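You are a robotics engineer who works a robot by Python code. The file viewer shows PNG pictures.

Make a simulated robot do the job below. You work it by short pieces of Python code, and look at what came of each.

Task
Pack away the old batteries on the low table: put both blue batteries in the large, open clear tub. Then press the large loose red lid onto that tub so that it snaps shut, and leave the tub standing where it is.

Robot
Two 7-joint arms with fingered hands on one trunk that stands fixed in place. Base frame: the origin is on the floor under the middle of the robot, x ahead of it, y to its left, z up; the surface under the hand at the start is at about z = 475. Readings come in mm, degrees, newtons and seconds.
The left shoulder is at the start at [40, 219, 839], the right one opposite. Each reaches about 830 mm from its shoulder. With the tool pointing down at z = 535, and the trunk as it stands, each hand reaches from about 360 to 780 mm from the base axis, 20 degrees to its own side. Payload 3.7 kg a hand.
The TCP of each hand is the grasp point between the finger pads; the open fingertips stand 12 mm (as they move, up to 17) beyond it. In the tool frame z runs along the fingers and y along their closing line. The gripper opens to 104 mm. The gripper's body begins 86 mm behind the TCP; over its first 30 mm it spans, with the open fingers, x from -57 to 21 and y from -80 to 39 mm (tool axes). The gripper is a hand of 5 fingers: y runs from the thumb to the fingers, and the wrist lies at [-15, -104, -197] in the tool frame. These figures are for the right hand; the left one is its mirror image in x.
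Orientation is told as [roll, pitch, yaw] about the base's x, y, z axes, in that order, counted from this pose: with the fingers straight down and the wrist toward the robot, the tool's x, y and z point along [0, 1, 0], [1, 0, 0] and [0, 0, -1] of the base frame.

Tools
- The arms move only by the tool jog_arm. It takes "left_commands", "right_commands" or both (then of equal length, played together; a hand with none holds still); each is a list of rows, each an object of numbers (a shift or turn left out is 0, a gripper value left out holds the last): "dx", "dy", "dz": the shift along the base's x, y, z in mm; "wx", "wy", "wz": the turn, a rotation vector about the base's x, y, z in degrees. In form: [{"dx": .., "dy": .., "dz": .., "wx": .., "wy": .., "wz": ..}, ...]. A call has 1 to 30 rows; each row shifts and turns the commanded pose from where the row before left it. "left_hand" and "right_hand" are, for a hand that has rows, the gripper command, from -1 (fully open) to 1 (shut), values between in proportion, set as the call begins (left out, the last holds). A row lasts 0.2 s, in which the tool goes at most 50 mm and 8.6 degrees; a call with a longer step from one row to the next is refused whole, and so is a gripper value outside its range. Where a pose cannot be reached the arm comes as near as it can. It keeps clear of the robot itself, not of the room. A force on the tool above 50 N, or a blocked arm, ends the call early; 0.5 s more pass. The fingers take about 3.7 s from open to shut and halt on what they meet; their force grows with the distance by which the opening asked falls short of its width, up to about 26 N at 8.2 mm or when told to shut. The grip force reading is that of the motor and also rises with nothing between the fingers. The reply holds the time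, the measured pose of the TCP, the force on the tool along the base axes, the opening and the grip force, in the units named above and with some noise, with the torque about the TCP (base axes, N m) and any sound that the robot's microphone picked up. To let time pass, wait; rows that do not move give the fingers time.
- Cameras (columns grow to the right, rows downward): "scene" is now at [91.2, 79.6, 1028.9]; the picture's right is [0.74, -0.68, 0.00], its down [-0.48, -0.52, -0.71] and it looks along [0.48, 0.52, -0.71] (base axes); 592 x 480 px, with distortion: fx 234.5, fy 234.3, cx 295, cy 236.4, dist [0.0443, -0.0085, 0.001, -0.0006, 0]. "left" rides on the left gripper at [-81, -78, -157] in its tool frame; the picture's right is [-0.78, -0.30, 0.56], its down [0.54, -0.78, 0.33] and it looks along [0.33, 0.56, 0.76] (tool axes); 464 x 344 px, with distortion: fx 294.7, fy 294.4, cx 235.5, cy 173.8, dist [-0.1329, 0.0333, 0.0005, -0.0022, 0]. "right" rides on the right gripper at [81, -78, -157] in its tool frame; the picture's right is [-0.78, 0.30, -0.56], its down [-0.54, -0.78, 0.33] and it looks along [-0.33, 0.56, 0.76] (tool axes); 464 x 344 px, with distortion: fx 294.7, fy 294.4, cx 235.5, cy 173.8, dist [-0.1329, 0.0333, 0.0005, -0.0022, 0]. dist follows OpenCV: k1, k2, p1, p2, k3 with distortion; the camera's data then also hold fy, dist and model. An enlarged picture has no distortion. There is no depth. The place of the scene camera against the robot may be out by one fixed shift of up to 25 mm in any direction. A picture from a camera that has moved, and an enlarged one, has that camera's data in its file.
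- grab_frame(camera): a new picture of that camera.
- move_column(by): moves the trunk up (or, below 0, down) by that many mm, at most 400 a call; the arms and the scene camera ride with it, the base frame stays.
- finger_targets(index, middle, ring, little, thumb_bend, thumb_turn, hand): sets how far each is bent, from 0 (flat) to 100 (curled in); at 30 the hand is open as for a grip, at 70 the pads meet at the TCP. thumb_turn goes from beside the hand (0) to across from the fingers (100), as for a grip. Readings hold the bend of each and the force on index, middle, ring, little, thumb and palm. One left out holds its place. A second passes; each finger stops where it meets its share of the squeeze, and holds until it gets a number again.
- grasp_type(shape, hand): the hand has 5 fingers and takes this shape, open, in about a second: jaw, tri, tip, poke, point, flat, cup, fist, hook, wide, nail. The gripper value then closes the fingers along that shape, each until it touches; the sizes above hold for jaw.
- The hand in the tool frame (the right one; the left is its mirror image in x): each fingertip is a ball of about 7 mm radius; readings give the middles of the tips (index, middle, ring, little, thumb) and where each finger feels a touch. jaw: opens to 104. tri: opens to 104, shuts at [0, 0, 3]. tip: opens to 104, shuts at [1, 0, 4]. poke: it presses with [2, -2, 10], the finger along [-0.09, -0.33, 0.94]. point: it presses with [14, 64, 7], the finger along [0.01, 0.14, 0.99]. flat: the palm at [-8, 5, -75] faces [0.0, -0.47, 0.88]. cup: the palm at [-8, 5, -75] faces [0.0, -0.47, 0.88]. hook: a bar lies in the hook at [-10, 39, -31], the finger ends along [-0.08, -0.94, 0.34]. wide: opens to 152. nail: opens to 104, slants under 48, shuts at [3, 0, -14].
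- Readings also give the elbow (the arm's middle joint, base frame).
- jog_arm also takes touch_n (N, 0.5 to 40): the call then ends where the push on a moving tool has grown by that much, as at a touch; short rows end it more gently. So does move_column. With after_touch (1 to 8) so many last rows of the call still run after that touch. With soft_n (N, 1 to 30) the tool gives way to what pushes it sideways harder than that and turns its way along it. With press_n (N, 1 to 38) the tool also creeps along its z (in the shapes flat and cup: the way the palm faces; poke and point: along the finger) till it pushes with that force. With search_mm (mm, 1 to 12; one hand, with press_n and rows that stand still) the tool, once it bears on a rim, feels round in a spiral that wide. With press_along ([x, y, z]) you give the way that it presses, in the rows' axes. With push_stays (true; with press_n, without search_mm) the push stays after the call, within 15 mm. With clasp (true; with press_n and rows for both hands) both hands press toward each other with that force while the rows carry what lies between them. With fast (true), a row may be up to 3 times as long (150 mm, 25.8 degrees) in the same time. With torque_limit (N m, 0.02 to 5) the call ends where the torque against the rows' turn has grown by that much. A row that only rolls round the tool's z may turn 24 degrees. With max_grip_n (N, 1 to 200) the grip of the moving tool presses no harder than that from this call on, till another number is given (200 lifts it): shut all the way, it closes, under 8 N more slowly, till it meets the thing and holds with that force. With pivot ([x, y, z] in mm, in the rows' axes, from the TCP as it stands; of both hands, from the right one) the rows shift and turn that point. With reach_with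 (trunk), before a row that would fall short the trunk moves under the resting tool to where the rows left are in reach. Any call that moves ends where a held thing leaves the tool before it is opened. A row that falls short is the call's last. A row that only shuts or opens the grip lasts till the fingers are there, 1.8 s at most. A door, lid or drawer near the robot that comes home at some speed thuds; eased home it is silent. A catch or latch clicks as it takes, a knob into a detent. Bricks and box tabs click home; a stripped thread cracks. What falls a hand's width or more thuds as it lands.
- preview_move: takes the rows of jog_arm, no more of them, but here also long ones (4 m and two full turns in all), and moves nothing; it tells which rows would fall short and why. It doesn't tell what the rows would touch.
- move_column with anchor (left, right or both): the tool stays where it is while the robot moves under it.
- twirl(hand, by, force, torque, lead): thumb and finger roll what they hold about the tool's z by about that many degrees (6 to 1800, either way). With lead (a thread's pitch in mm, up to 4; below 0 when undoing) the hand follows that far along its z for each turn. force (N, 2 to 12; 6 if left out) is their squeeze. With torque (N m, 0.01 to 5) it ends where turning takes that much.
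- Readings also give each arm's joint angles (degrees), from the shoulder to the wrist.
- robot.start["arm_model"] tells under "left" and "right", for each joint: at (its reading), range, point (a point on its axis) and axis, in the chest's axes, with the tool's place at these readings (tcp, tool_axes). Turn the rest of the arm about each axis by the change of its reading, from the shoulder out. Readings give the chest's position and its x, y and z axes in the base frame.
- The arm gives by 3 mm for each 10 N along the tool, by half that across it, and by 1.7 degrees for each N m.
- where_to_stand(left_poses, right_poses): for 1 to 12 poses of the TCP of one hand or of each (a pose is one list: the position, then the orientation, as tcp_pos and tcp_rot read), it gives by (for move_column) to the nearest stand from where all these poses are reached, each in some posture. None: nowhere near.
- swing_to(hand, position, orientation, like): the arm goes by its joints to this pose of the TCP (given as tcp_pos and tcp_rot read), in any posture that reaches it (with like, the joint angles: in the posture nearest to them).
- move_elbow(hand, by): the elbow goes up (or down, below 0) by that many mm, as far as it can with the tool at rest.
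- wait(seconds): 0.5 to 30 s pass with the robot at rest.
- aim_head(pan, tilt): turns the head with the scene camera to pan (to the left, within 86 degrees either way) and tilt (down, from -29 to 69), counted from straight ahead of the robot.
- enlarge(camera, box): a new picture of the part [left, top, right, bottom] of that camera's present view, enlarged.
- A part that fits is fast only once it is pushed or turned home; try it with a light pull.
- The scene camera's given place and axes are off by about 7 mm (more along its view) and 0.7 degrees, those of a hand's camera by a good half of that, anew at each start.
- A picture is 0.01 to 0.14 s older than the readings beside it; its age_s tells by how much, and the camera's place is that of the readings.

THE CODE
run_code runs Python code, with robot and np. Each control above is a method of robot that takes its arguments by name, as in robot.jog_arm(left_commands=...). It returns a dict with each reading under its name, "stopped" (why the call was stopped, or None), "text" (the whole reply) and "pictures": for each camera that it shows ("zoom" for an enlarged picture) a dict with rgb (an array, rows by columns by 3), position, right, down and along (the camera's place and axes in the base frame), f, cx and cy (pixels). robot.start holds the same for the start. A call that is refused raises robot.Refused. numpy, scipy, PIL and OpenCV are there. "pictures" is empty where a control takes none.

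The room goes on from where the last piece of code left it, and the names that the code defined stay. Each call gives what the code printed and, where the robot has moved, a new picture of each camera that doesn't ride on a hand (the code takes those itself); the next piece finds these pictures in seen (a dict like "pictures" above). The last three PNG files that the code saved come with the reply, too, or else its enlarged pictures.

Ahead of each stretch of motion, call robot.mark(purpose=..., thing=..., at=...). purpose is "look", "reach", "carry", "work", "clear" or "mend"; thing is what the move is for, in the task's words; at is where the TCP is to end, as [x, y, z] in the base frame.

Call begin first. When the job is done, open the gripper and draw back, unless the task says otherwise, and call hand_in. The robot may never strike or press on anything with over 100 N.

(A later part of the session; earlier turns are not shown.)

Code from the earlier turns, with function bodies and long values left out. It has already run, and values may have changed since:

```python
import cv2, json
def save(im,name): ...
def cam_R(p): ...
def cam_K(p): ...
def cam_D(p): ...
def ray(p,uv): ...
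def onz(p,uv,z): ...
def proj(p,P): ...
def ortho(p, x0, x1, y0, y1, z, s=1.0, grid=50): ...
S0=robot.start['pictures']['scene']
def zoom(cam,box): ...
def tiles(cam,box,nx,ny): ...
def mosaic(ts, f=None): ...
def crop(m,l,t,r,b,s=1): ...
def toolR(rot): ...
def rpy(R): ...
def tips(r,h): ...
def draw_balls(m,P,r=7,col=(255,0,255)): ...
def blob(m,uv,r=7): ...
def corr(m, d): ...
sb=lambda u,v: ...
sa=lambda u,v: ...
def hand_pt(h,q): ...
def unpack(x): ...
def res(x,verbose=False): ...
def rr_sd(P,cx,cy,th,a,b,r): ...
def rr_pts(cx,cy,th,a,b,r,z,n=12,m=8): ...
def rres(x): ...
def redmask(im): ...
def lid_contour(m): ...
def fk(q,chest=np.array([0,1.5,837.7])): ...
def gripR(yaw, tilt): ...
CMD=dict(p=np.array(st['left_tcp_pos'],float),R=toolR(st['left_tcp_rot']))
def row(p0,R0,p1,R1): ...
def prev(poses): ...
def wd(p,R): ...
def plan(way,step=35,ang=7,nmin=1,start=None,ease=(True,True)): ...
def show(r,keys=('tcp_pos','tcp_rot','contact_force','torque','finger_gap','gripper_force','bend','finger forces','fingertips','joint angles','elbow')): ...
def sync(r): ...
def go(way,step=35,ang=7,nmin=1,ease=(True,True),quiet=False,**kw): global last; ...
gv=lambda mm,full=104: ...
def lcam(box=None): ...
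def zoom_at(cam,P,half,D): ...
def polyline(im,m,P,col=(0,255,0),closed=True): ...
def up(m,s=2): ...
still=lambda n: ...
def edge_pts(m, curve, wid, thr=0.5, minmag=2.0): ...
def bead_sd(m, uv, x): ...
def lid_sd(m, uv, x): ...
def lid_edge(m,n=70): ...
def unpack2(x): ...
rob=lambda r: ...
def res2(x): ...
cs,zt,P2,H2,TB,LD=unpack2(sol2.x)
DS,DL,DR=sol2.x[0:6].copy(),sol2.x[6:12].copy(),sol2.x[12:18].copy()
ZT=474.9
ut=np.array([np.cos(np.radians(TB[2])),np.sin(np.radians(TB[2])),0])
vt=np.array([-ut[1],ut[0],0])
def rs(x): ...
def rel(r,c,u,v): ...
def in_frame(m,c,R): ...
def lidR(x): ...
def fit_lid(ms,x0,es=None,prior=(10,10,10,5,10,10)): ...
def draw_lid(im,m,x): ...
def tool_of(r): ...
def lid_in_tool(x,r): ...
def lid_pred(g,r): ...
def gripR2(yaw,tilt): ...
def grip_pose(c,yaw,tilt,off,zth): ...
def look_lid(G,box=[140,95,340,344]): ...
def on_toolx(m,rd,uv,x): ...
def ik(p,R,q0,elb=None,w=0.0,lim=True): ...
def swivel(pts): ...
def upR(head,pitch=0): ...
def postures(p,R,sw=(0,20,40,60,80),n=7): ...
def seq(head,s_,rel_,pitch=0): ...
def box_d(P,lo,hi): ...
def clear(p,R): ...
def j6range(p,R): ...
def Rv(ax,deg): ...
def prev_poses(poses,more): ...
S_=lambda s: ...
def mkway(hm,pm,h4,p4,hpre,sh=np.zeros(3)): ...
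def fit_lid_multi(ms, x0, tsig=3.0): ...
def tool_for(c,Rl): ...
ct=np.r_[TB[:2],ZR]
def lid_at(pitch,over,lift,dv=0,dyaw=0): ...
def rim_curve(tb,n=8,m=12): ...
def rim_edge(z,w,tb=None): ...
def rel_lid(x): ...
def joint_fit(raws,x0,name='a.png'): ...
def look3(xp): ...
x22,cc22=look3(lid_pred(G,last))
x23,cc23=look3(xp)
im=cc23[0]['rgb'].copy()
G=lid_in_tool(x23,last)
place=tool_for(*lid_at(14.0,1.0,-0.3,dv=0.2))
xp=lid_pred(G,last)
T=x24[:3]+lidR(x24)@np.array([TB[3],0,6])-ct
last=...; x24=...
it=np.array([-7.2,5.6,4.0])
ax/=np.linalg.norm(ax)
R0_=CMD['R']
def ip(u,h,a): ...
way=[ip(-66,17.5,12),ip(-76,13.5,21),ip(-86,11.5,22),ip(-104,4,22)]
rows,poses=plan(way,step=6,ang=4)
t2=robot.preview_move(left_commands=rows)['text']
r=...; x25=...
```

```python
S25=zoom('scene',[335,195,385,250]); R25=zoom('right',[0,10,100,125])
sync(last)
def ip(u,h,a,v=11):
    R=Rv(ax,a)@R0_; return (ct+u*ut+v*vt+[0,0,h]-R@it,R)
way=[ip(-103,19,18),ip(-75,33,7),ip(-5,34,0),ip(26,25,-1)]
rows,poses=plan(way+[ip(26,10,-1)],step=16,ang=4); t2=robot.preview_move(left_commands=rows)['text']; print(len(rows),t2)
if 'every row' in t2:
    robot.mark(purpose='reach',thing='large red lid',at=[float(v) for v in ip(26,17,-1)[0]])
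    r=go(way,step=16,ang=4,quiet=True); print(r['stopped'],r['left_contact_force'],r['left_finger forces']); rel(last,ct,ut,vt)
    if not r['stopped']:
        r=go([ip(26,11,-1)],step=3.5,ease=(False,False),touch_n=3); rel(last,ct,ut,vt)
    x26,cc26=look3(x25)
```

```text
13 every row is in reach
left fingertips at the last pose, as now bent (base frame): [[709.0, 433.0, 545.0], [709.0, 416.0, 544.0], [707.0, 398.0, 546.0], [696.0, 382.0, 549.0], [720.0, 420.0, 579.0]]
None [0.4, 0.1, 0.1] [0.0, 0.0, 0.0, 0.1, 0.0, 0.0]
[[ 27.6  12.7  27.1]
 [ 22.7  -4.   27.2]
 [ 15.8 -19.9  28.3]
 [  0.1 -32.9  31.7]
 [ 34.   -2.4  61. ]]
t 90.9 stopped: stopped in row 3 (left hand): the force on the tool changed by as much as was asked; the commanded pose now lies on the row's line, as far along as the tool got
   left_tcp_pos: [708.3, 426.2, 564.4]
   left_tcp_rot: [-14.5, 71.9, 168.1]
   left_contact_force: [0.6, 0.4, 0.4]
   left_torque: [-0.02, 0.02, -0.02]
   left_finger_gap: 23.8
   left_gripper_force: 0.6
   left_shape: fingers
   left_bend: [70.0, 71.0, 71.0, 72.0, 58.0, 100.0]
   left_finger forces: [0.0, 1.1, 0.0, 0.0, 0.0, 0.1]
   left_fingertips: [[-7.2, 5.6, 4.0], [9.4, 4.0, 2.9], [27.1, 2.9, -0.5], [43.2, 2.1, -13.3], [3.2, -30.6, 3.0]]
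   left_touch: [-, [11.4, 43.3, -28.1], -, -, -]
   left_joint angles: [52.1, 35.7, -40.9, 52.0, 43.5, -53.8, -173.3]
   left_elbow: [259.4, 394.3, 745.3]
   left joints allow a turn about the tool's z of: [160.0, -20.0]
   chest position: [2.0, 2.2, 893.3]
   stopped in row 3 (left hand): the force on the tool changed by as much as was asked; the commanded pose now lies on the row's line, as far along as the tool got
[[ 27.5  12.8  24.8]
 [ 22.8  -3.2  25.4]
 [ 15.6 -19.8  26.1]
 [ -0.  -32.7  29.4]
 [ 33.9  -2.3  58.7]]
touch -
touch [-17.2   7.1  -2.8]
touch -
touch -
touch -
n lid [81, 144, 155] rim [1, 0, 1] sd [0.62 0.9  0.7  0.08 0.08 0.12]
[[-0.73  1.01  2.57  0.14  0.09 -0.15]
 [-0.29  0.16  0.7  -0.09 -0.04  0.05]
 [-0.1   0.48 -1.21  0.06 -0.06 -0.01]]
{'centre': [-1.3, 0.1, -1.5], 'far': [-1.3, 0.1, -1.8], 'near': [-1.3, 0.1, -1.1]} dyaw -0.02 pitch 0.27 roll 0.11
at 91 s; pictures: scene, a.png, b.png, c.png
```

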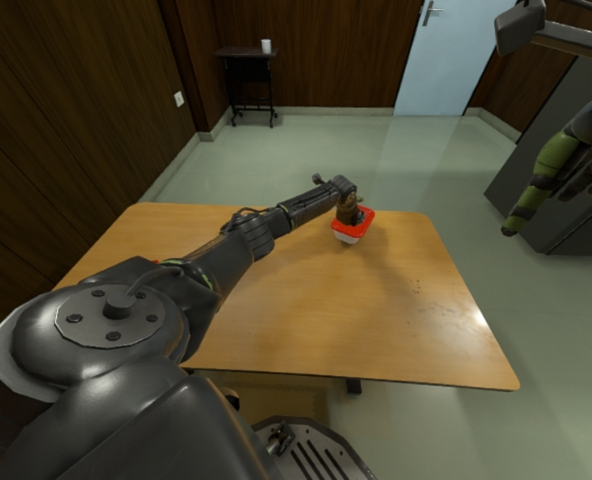

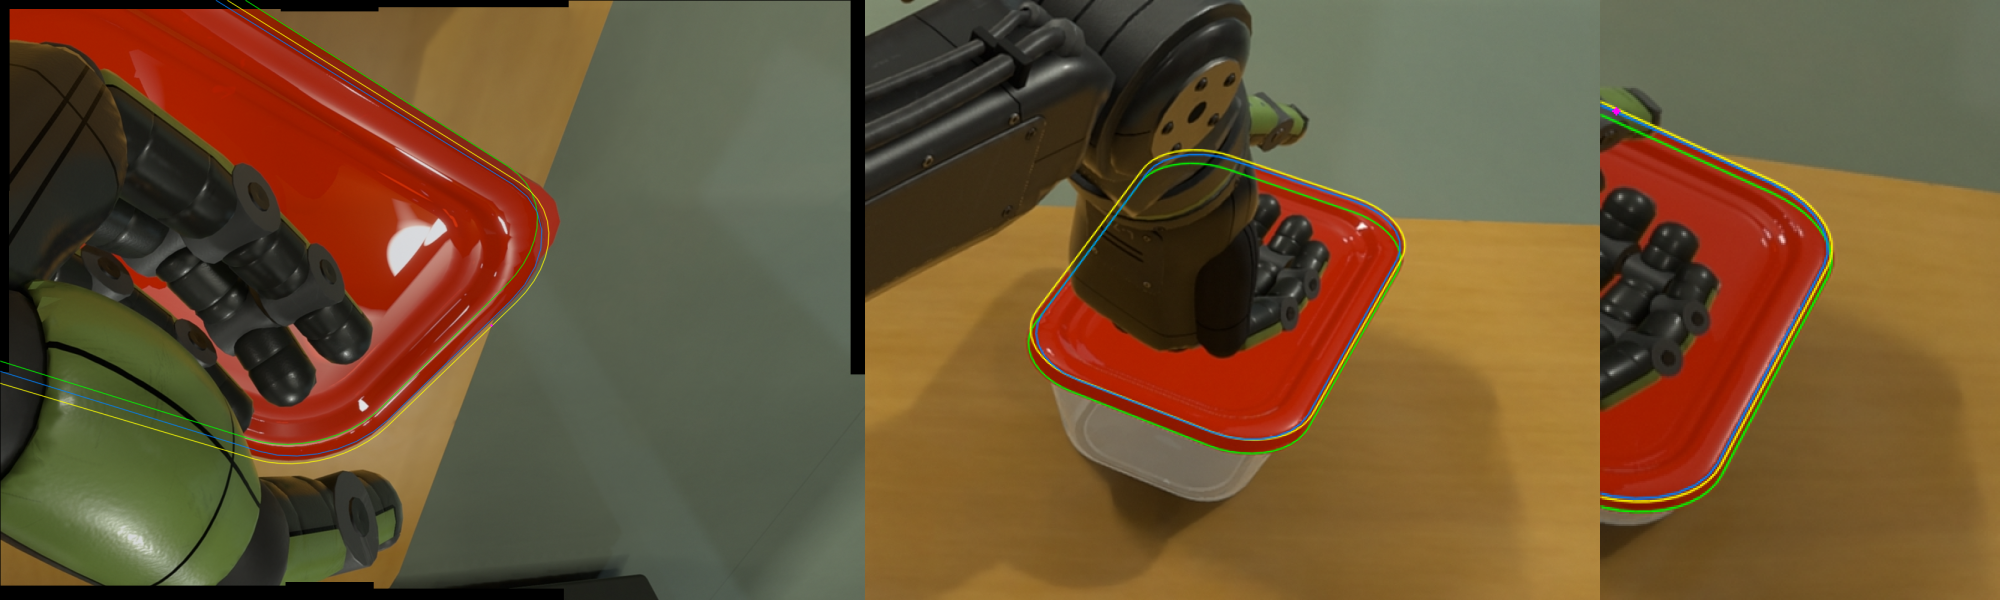

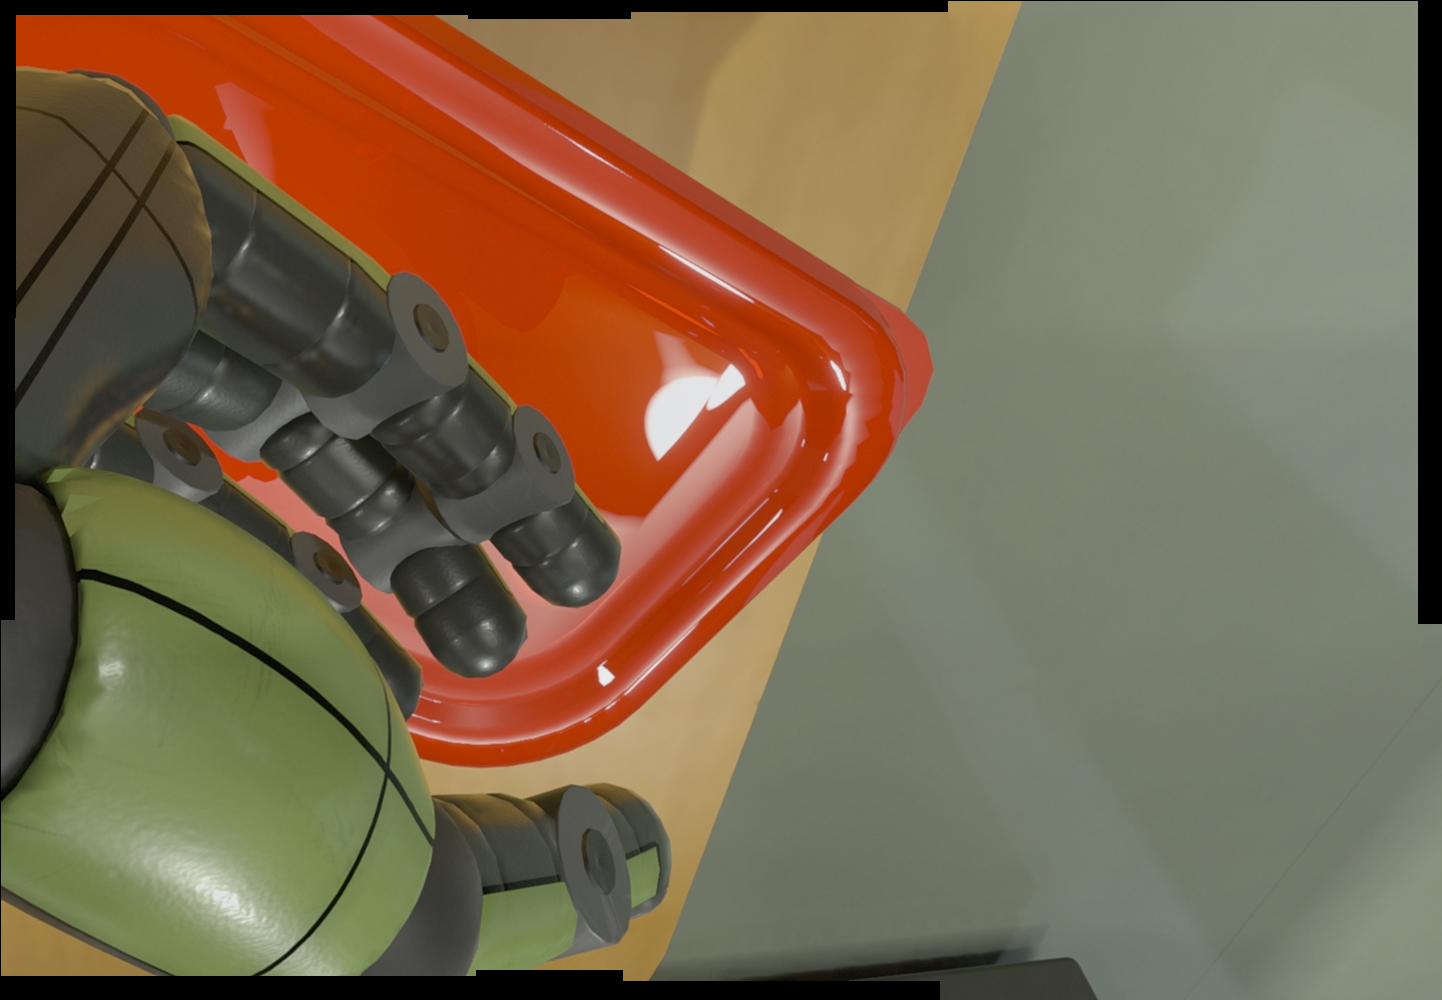

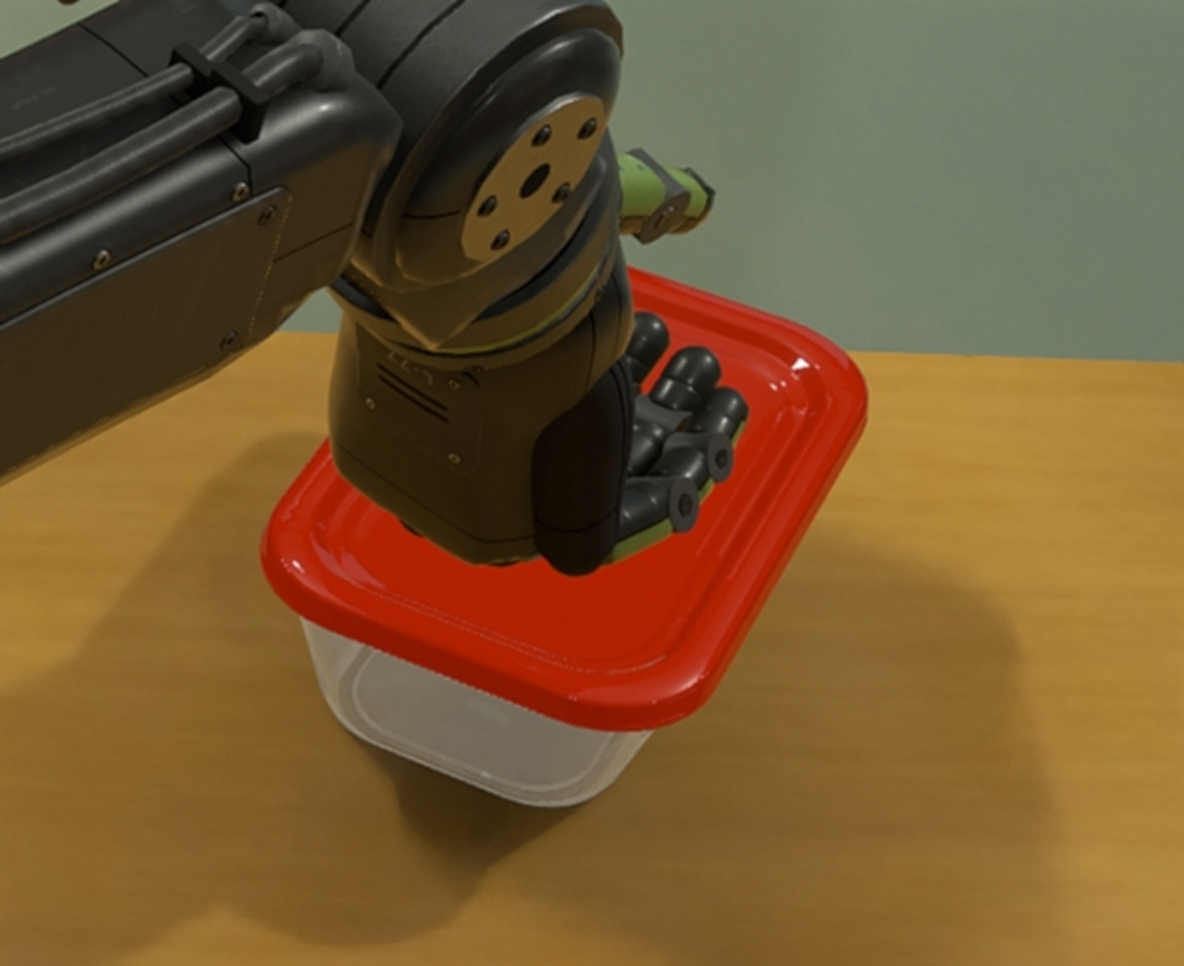

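```python
S26=zoom('scene',[327,200,382,250]); R26=zoom('right',[0,10,100,125])
robot.mark(purpose='work',thing='large red lid',at=[float(v) for v in CMD['p']-[0,0,4]])
r=robot.jog_arm(left_commands=still(10),press_n=30,press_along=[0,0,-1]); last=r; print(r['text']); rel(last,ct,ut,vt)
x27,cc27=look3(x26)
S27=zoom('scene',[327,200,382,250]); R27=zoom('right',[0,10,100,125])
a=up(S27)['rgb']; cv2.polylines(a,[(lid_contour(S26)*2+0.5).astype(np.int32)],True,(0,255,0),1); save(a,'c.png')
```

```text
t: 93.3
left_tcp_pos: [706.2, 426.1, 550.9]
left_tcp_rot: [-11.0, 71.5, 171.3]
left_contact_force: [-6.7, 3.5, 26.2]
left_mean force: [-5.79, 0.62, 20.76]
left_torque: [-0.42, 1.13, -0.27]
left_finger_gap: 24.4
left_gripper_force: 13.3
left_shape: fingers
left_bend: [70.0, 77.0, 74.0, 72.0, 58.0, 100.0]
left_finger forces: [0.1, 12.8, 14.0, 0.0, 0.0, 0.0]
left_fingertips: [[-7.2, 5.6, 4.0], [10.2, -14.8, -5.2], [25.9, -5.7, -3.9], [43.2, 2.1, -13.3], [3.6, -31.3, 3.2]]
left_touch: [-, [11.3, 32.0, -28.5], [31.6, 32.1, -31.8], -, -]
left_joint angles: [53.3, 35.1, -44.1, 47.7, 47.4, -51.2, -174.8]
left_elbow: [265.3, 386.9, 746.8]
right_tcp_pos: [483.5, 67.8, 891.6]
right_tcp_rot: [-0.1, -0.2, 0.0]
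right_contact_force: [-0.4, -0.4, 1.3]
right_mean force: [-0.09, 0.05, -0.11]
right_torque: [0.04, 0.03, 0.01]
right_finger_gap: 103.8
right_gripper_force: 0.0
right_shape: jaw
right_bend: [30.0, 30.0, 30.0, 30.0, 30.0, 97.0]
right_finger forces: [0.1, 0.1, 0.0, 0.0, 0.1, 0.0]
right_fingertips: [[5.4, 57.7, 2.9], [-10.9, 58.9, 4.2], [-28.3, 59.3, 0.1], [-42.9, 56.7, -18.7], [-0.8, -59.2, 1.8]]
right_joint angles: [115.8, 5.5, -85.5, 84.7, -101.4, 92.4, -101.4]
right_elbow: [325.9, -228.4, 1032.0]
left joints allow a turn about the tool's z of: [130.0, -10.0]
trunk travel left (down, up): [-131.0, 340.0]
chest position: [-1.5, -0.7, 893.5]
chest axes: [[1.0, 0.0002, 0.0026], [-0.0002, 1.0, 0.0003], [-0.0026, -0.0003, 1.0]]
head pan, tilt: [47.4, 44.9]
heard: snap
[[ 25.4  13.2  11.1]
 [ 18.4  -4.3  32.3]
 [ 13.1 -18.6  22.3]
 [ -2.1 -32.2  16.8]
 [ 32.6  -2.   45.7]]
touch -
touch [-16.9   5.9  -4.9]
touch [-25.  -13.   -5.2]
touch -
touch -
n lid [61, 111, 105] rim [1, 1, 0] sd [0.9  0.31 0.42 0.08 0.09 0.12]
[[-1.67  0.62 -5.22 -0.05 -0.16 -0.09]
 [ 0.6   0.73  1.45 -0.08  0.09  0.1 ]
 [ 0.21 -0.58  0.47  0.06  0.03 -0.02]]
{'centre': [4.4, -3.2, -5.2], 'far': [4.4, -3.3, -5.3], 'near': [4.4, -3.1, -5.0]} dyaw -0.09 pitch 0.09 roll 0.5
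at 93 s; pictures: scene, a.png, b.png, c.png
```

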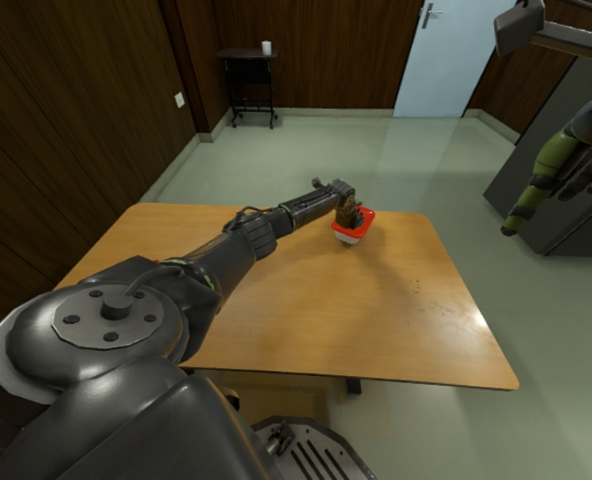

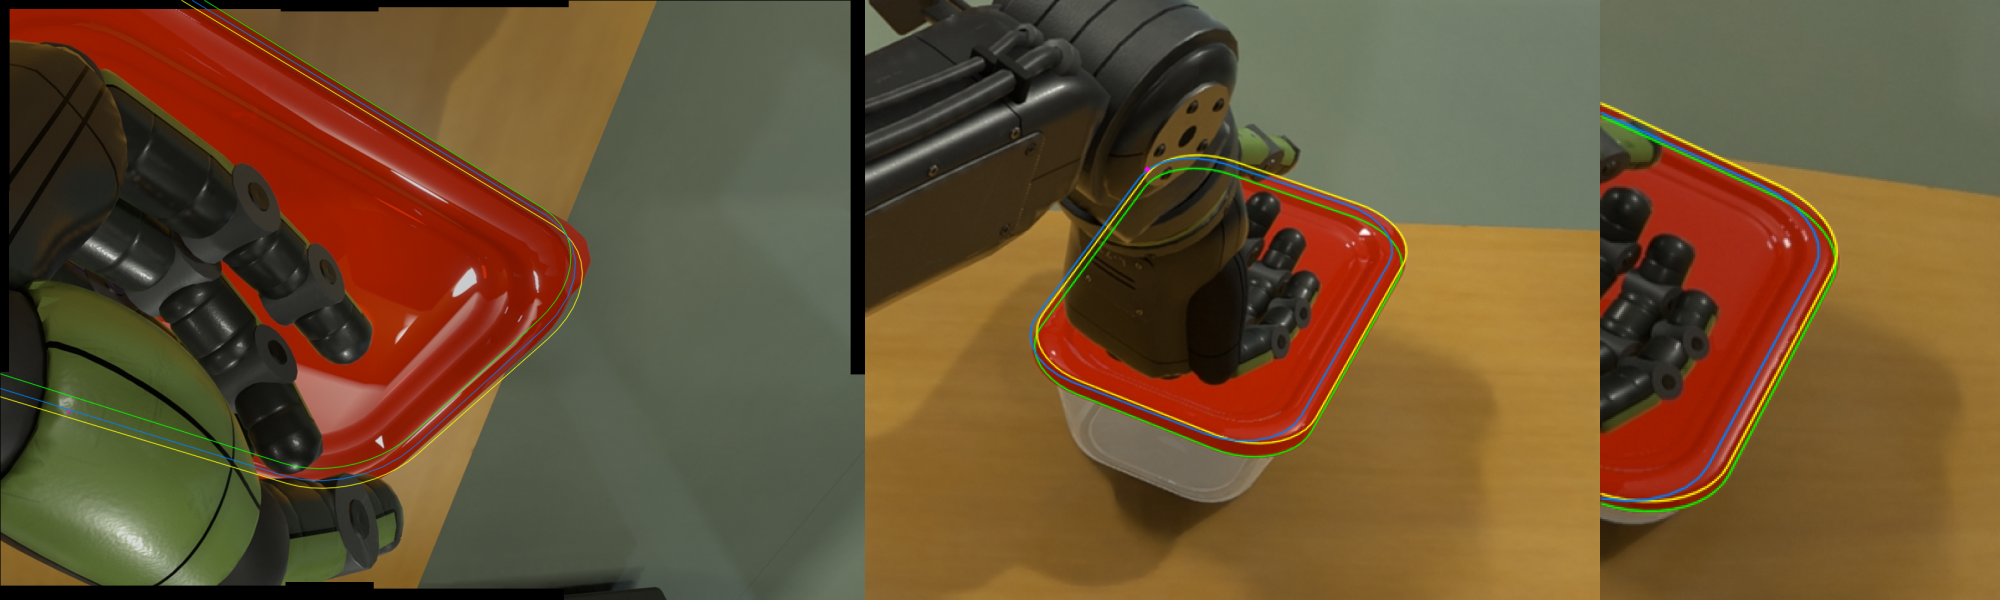

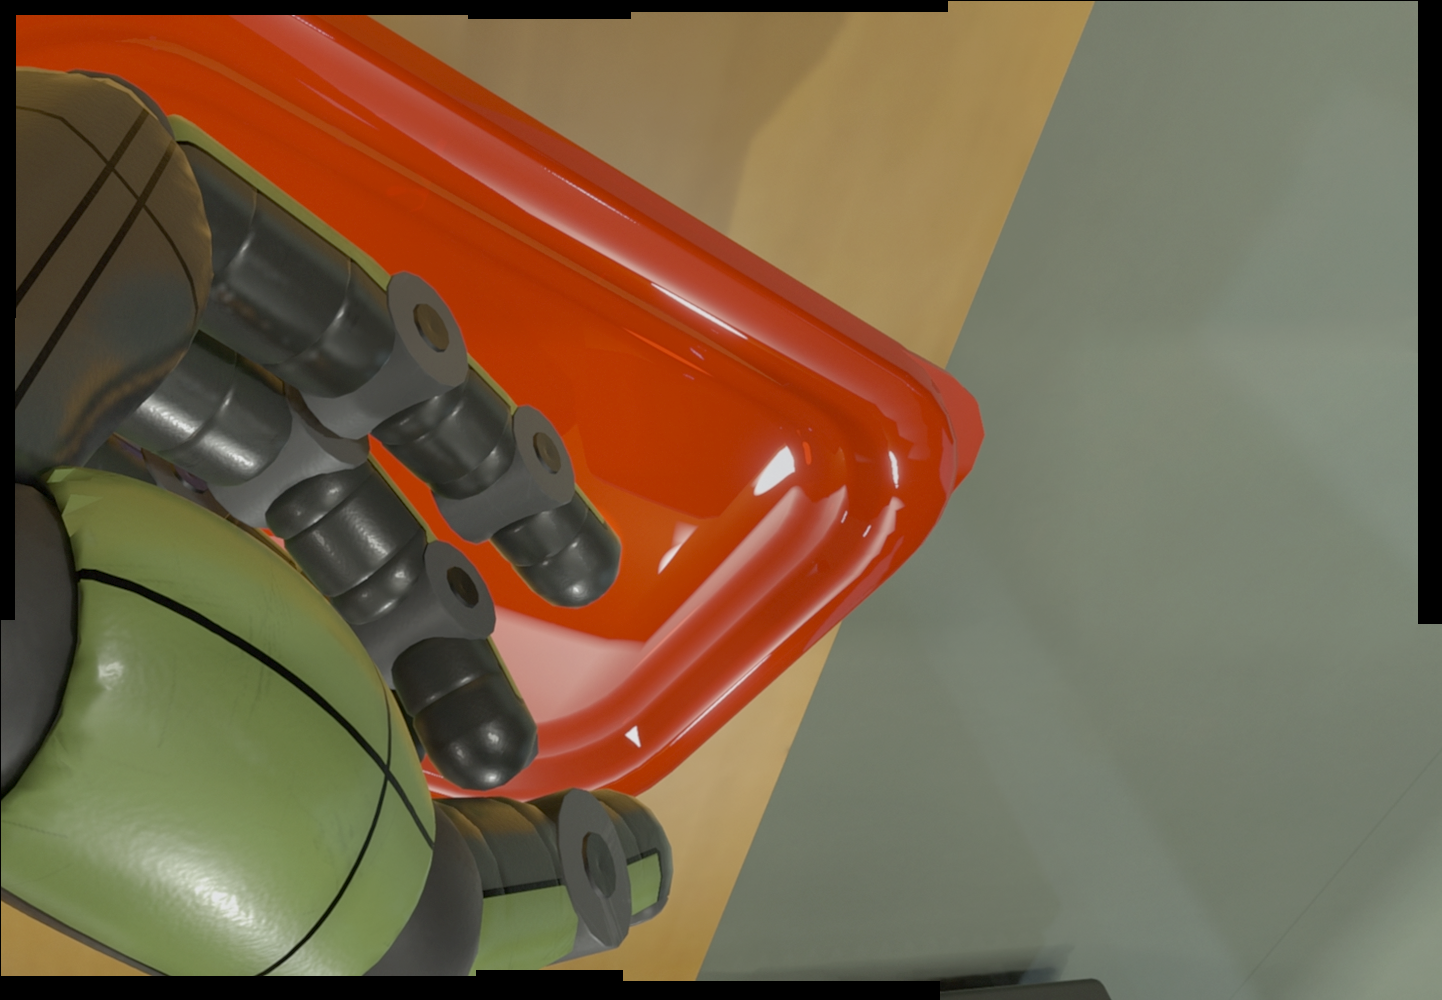

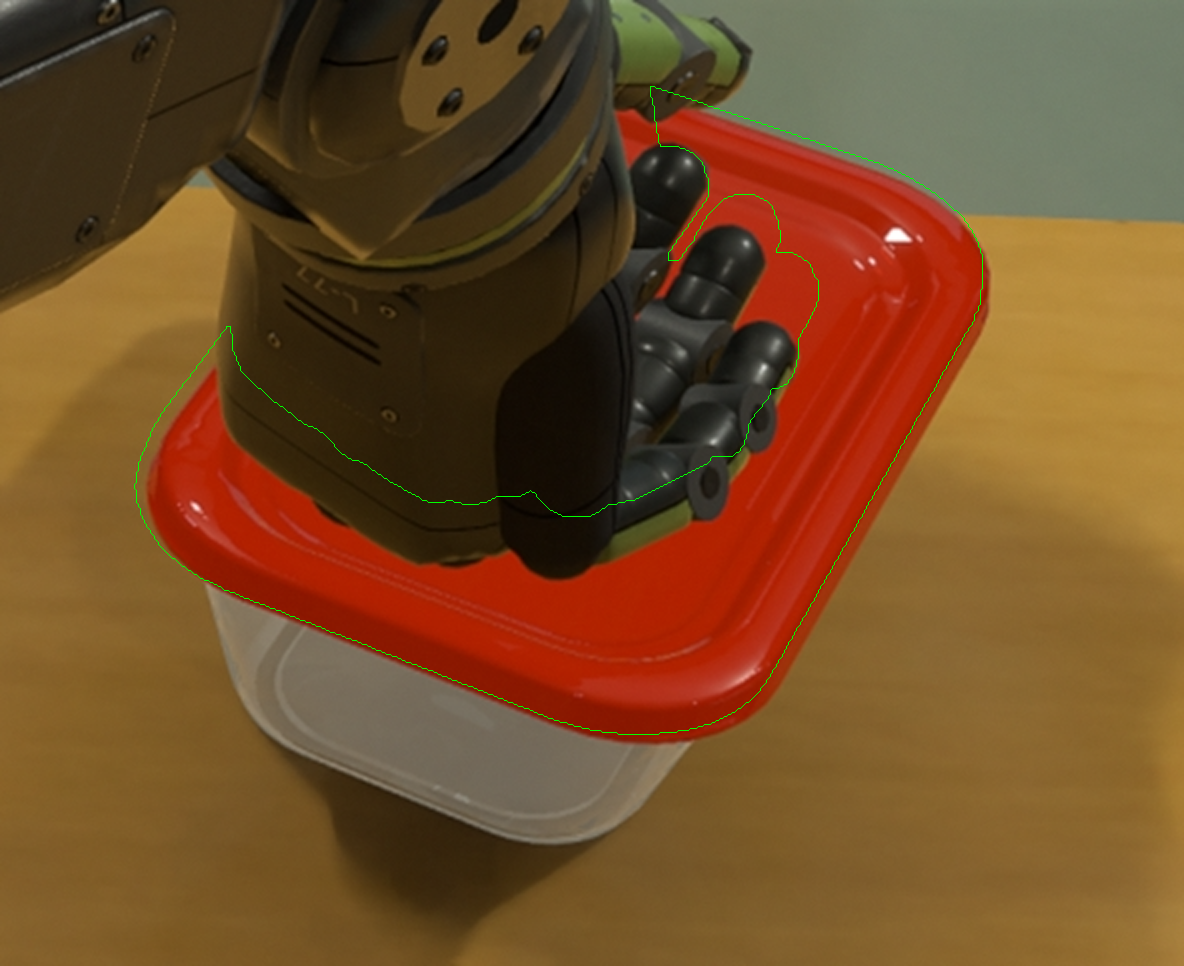

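```python
sync(last)
tgt=CMD['p']+[0,0,42]
robot.mark(purpose='clear',thing='large red lid',at=[float(v) for v in tgt])
r=go([(tgt,Rv(ut,3)@CMD['R'])],step=14); rel(last,ct,ut,vt)
x28,cc28=look3(x27)
S28=zoom('scene',[327,200,382,250]); R28=zoom('right',[0,10,100,125])
save(np.hstack([up(S26,1.5)['rgb'],up(S28,1.5)['rgb']]),'c.png')
save(np.hstack([up(R26)['rgb'],up(R28)['rgb']]),'b.png')
for a,b in ((S26,S28),(R26,R28)): print(a['position'],b['position'],a['along'],b['along'])
```

```text
t 94.6 stopped: None
   left_tcp_pos: [706.8, 426.6, 578.1]
   left_tcp_rot: [-22.5, 70.2, 160.8]
   left_contact_force: [0.2, -0.1, -0.6]
   left_torque: [0.02, 0.0, 0.0]
   left_finger_gap: 24.4
   left_gripper_force: 0.0
   left_shape: fingers
   left_bend: [70.0, 76.0, 73.0, 72.0, 58.0, 100.0]
   left_finger forces: [0.1, 0.0, 0.0, 0.1, 0.0, 0.1]
   left_fingertips: [[-7.2, 5.6, 4.0], [10.4, -9.6, -3.8], [25.4, -3.1, -2.2], [43.2, 2.1, -13.3], [3.6, -31.3, 3.2]]
   left_joint angles: [55.0, 37.7, -47.5, 54.4, 43.6, -55.7, -169.1]
   left_elbow: [260.7, 400.5, 755.3]
   left joints allow a turn about the tool's z of: [190.0, -40.0]
   chest position: [1.4, 1.6, 894.4]
[[ 26.1  13.9  38.9]
 [ 18.8  -4.5  53.3]
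 [ 14.9 -17.9  44.8]
 [ -1.2 -31.9  41.1]
 [ 33.   -3.5  72.5]]
n lid [73, 133, 167] rim [0, 1, 0] sd [0.76 0.91 0.61 0.08 0.09 0.11]
[[-0.99  1.58  1.72  0.11  0.08 -0.18]
 [-0.44  0.29  0.88 -0.08 -0.05  0.1 ]
 [-0.32  0.78 -0.85  0.03 -0.04 -0.09]]
{'centre': [2.3, -2.0, -3.1], 'far': [2.3, -3.2, -3.5], 'near': [2.3, -0.7, -2.7]} dyaw -0.91 pitch 0.28 roll 0.04
[  92.7   79.  1084.2] [  92.9   79.1 1084.2] [ 0.4781  0.5204 -0.7075] [ 0.478   0.5204 -0.7076]
[ 411.6  150.7 1046.8] [ 411.4  151.1 1047.1] [ 0.5536 -0.3372 -0.7615] [ 0.5545 -0.3362 -0.7611]
at 95 s; pictures: scene, a.png, c.png, b.png
```

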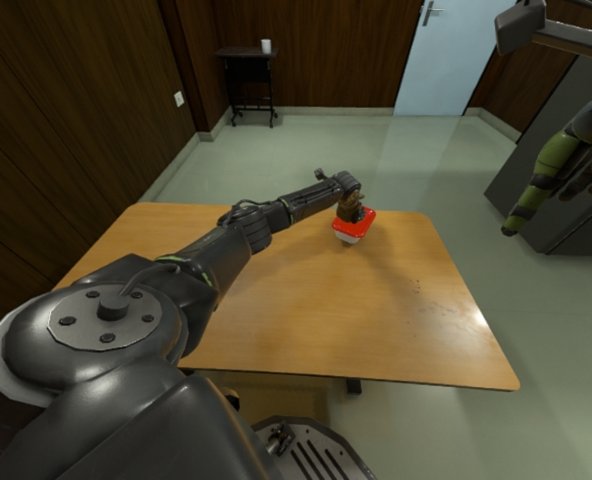

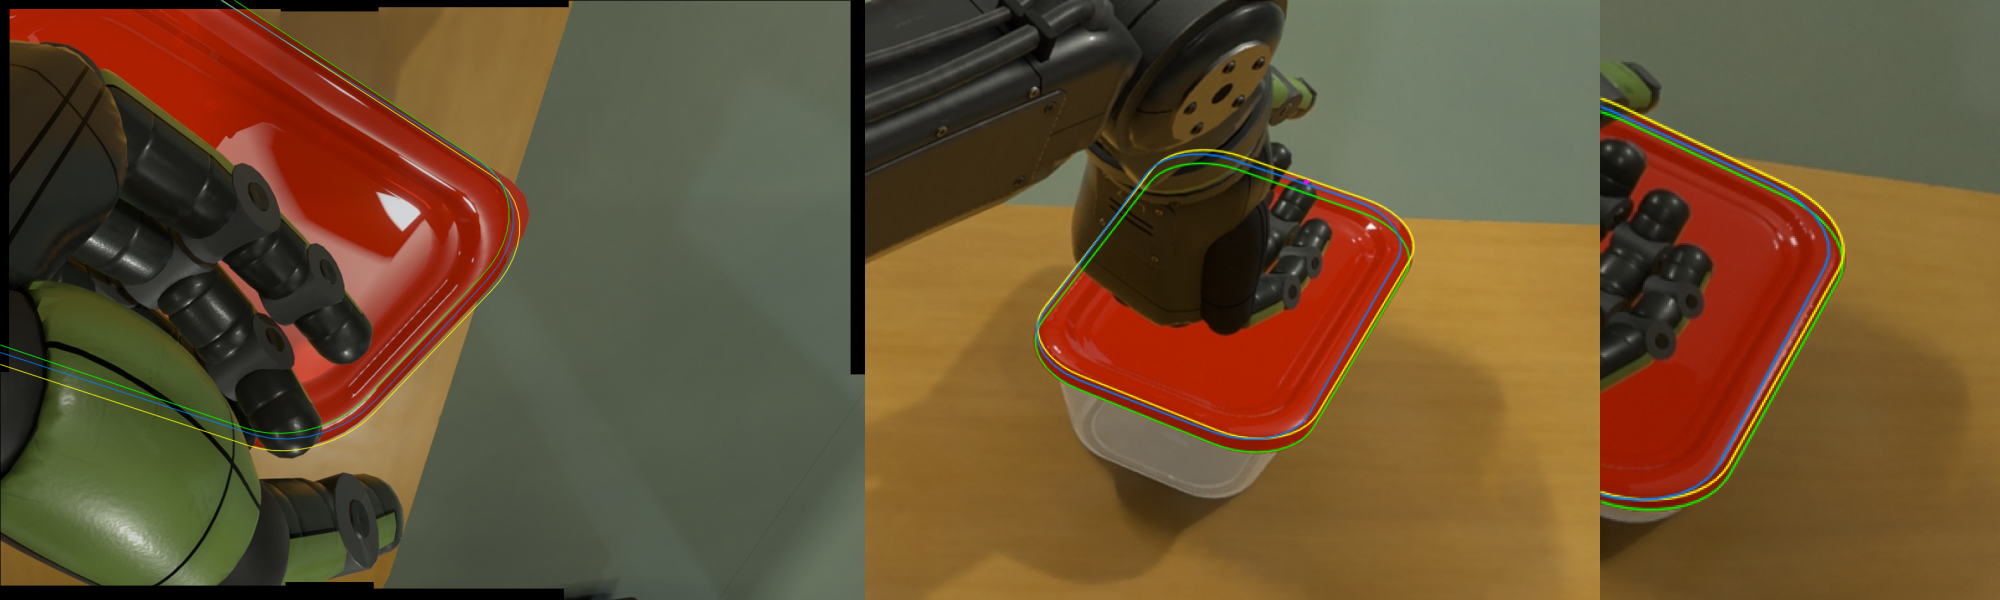

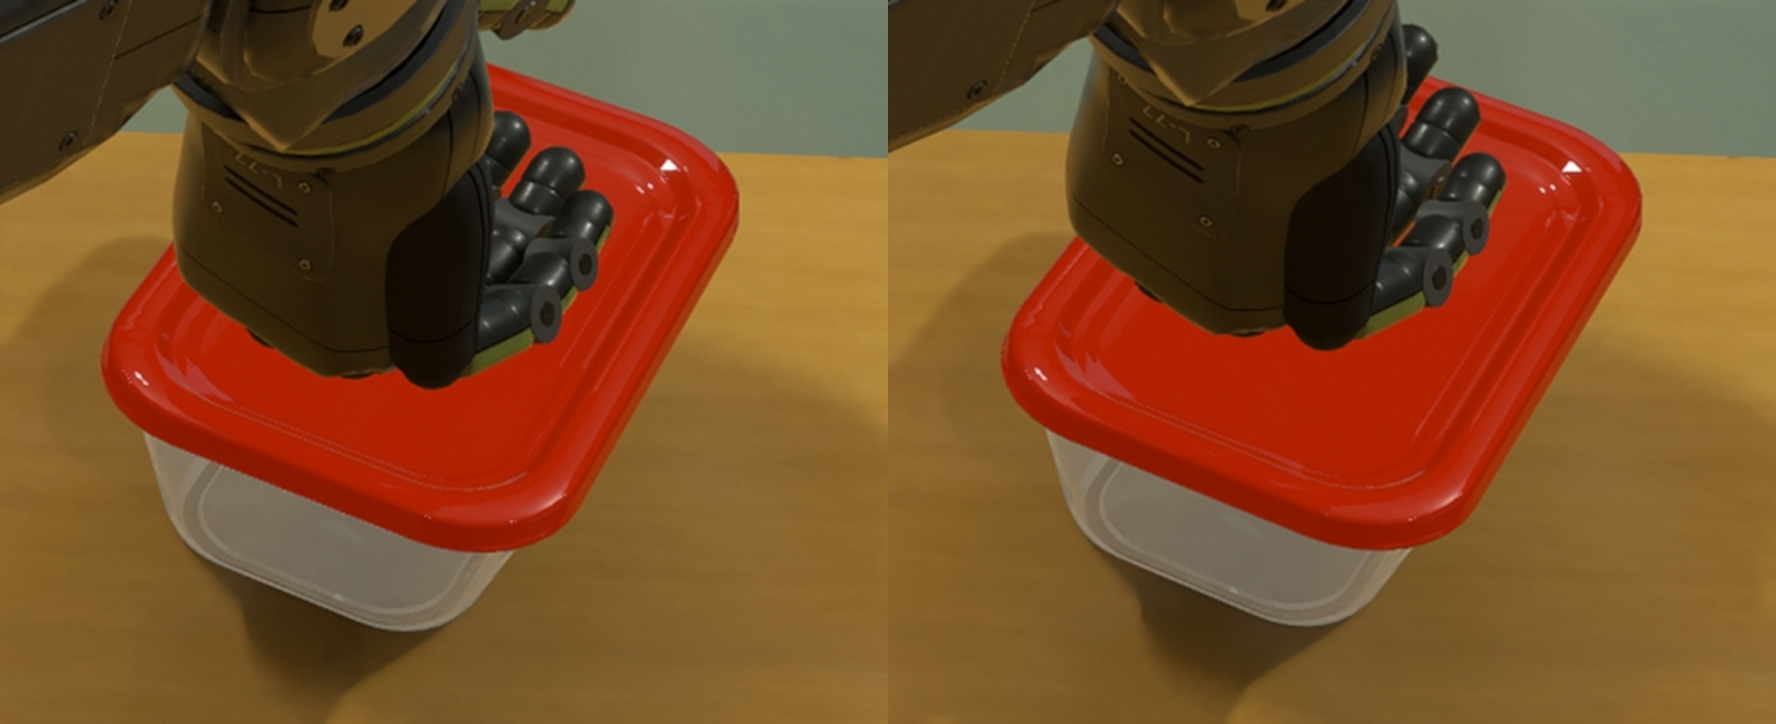

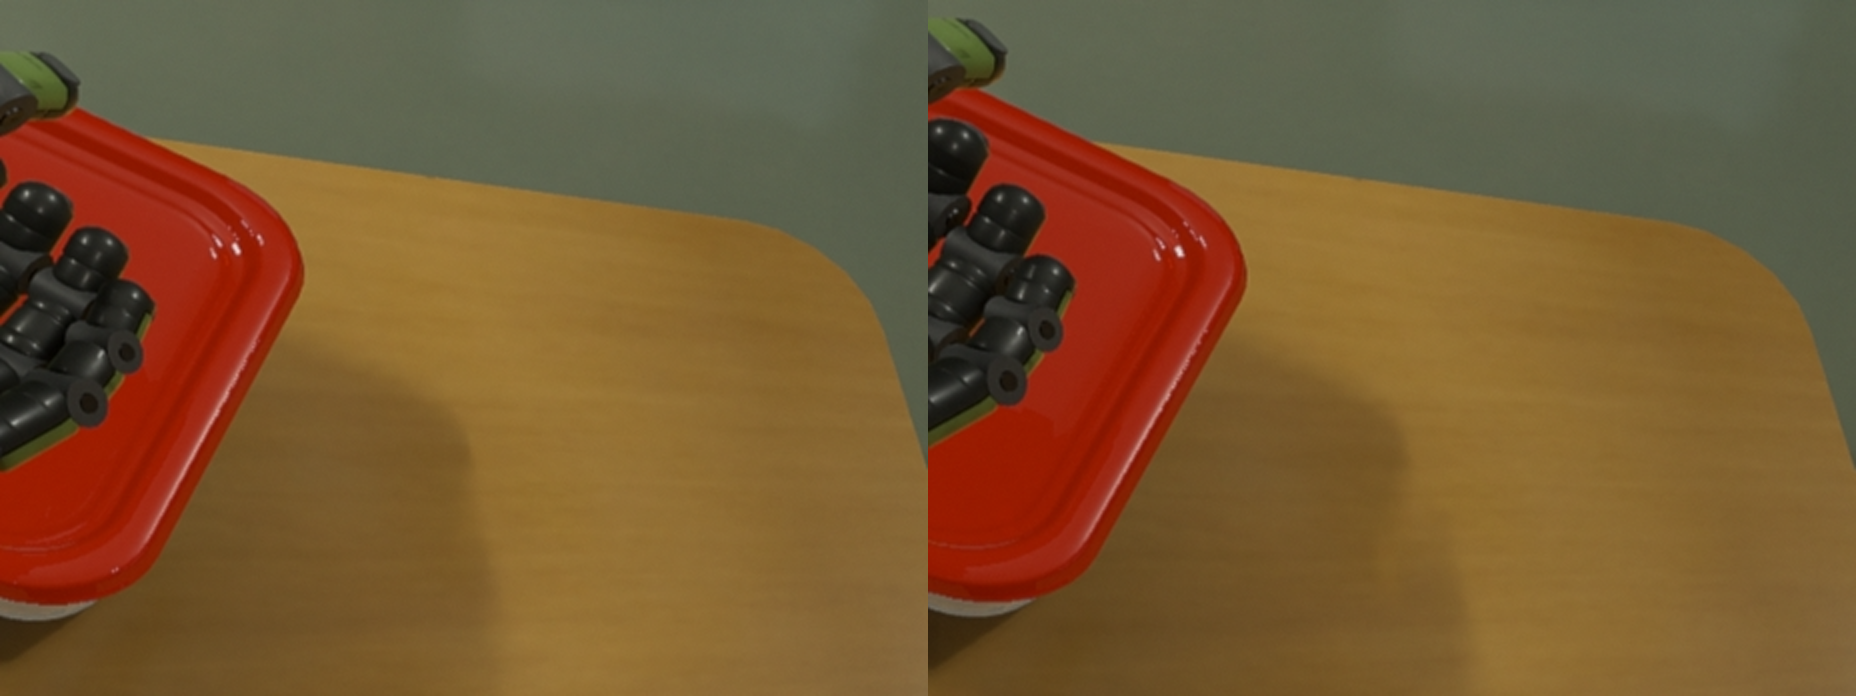

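```python
sync(last); p=CMD['p']; Rn=CMD['R']
end=p-190*ut+40*vt+[0,0,110]
robot.mark(purpose='clear',thing='large clear tub',at=[float(v) for v in end])
w1=[(p-30*ut+6*vt+[0,0,55],Rn)]; w2=[(p-100*ut+22*vt+[0,0,98],Rv(ut,8)@Rn),(end,Rv(ut,18)@Rn)]
t=prev(w1+w2)['text']; print(t)
if 'every row' in t:
    r=go(w1,step=28,ease=(True,False),quiet=True)
    r=go(w2,step=16,left_hand=-1)
save(up(zoom('scene',[322,195,387,252]))['rgb'],'a.png')
Sf=robot.grab_frame(camera='scene')['pictures']['scene']
save(np.hstack([ortho(corr(S0,DS),0,850,-150,850,ZT,0.8,100),ortho(corr(Sf,DS),0,850,-150,850,ZT,0.8,100)]),'b.png')
save(up(zoom_at('left',ct-[0,0,25],70,DL))['rgb'],'c.png')
```

```text
every row is in reach
left fingertips at the last pose, as now bent (base frame): [[515.0, 420.0, 685.0], [515.0, 398.0, 693.0], [513.0, 386.0, 680.0], [501.0, 371.0, 673.0], [529.0, 397.0, 712.0]]
t 98.8 stopped: None
   left_tcp_pos: [513.3, 410.6, 687.8]
   left_tcp_rot: [-50.1, 56.6, 135.6]
   left_contact_force: [0.5, 0.0, 0.6]
   left_torque: [-0.01, 0.05, 0.02]
   left_finger_gap: 152.0
   left_gripper_force: 0.0
   left_shape: wide
   left_bend: [14.0, 16.0, 12.0, 0.0, 0.0, 100.0]
   left_finger forces: [0.0, 0.0, 0.1, 0.1, 0.1, 0.1]
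   left_fingertips: [[-5.3, 82.2, -15.3], [11.5, 82.9, -12.1], [27.9, 83.4, -17.5], [46.3, 78.1, -38.1], [-0.3, -83.9, -14.8]]
   left_joint angles: [44.6, 66.8, -46.5, 117.4, 37.9, -89.9, -145.7]
   left_elbow: [145.2, 505.7, 805.6]
   left joints allow a turn about the tool's z of: [90.0, -90.0]
   chest position: [1.4, 2.1, 893.2]
at 99 s; pictures: scene, a.png, b.png, c.png
```

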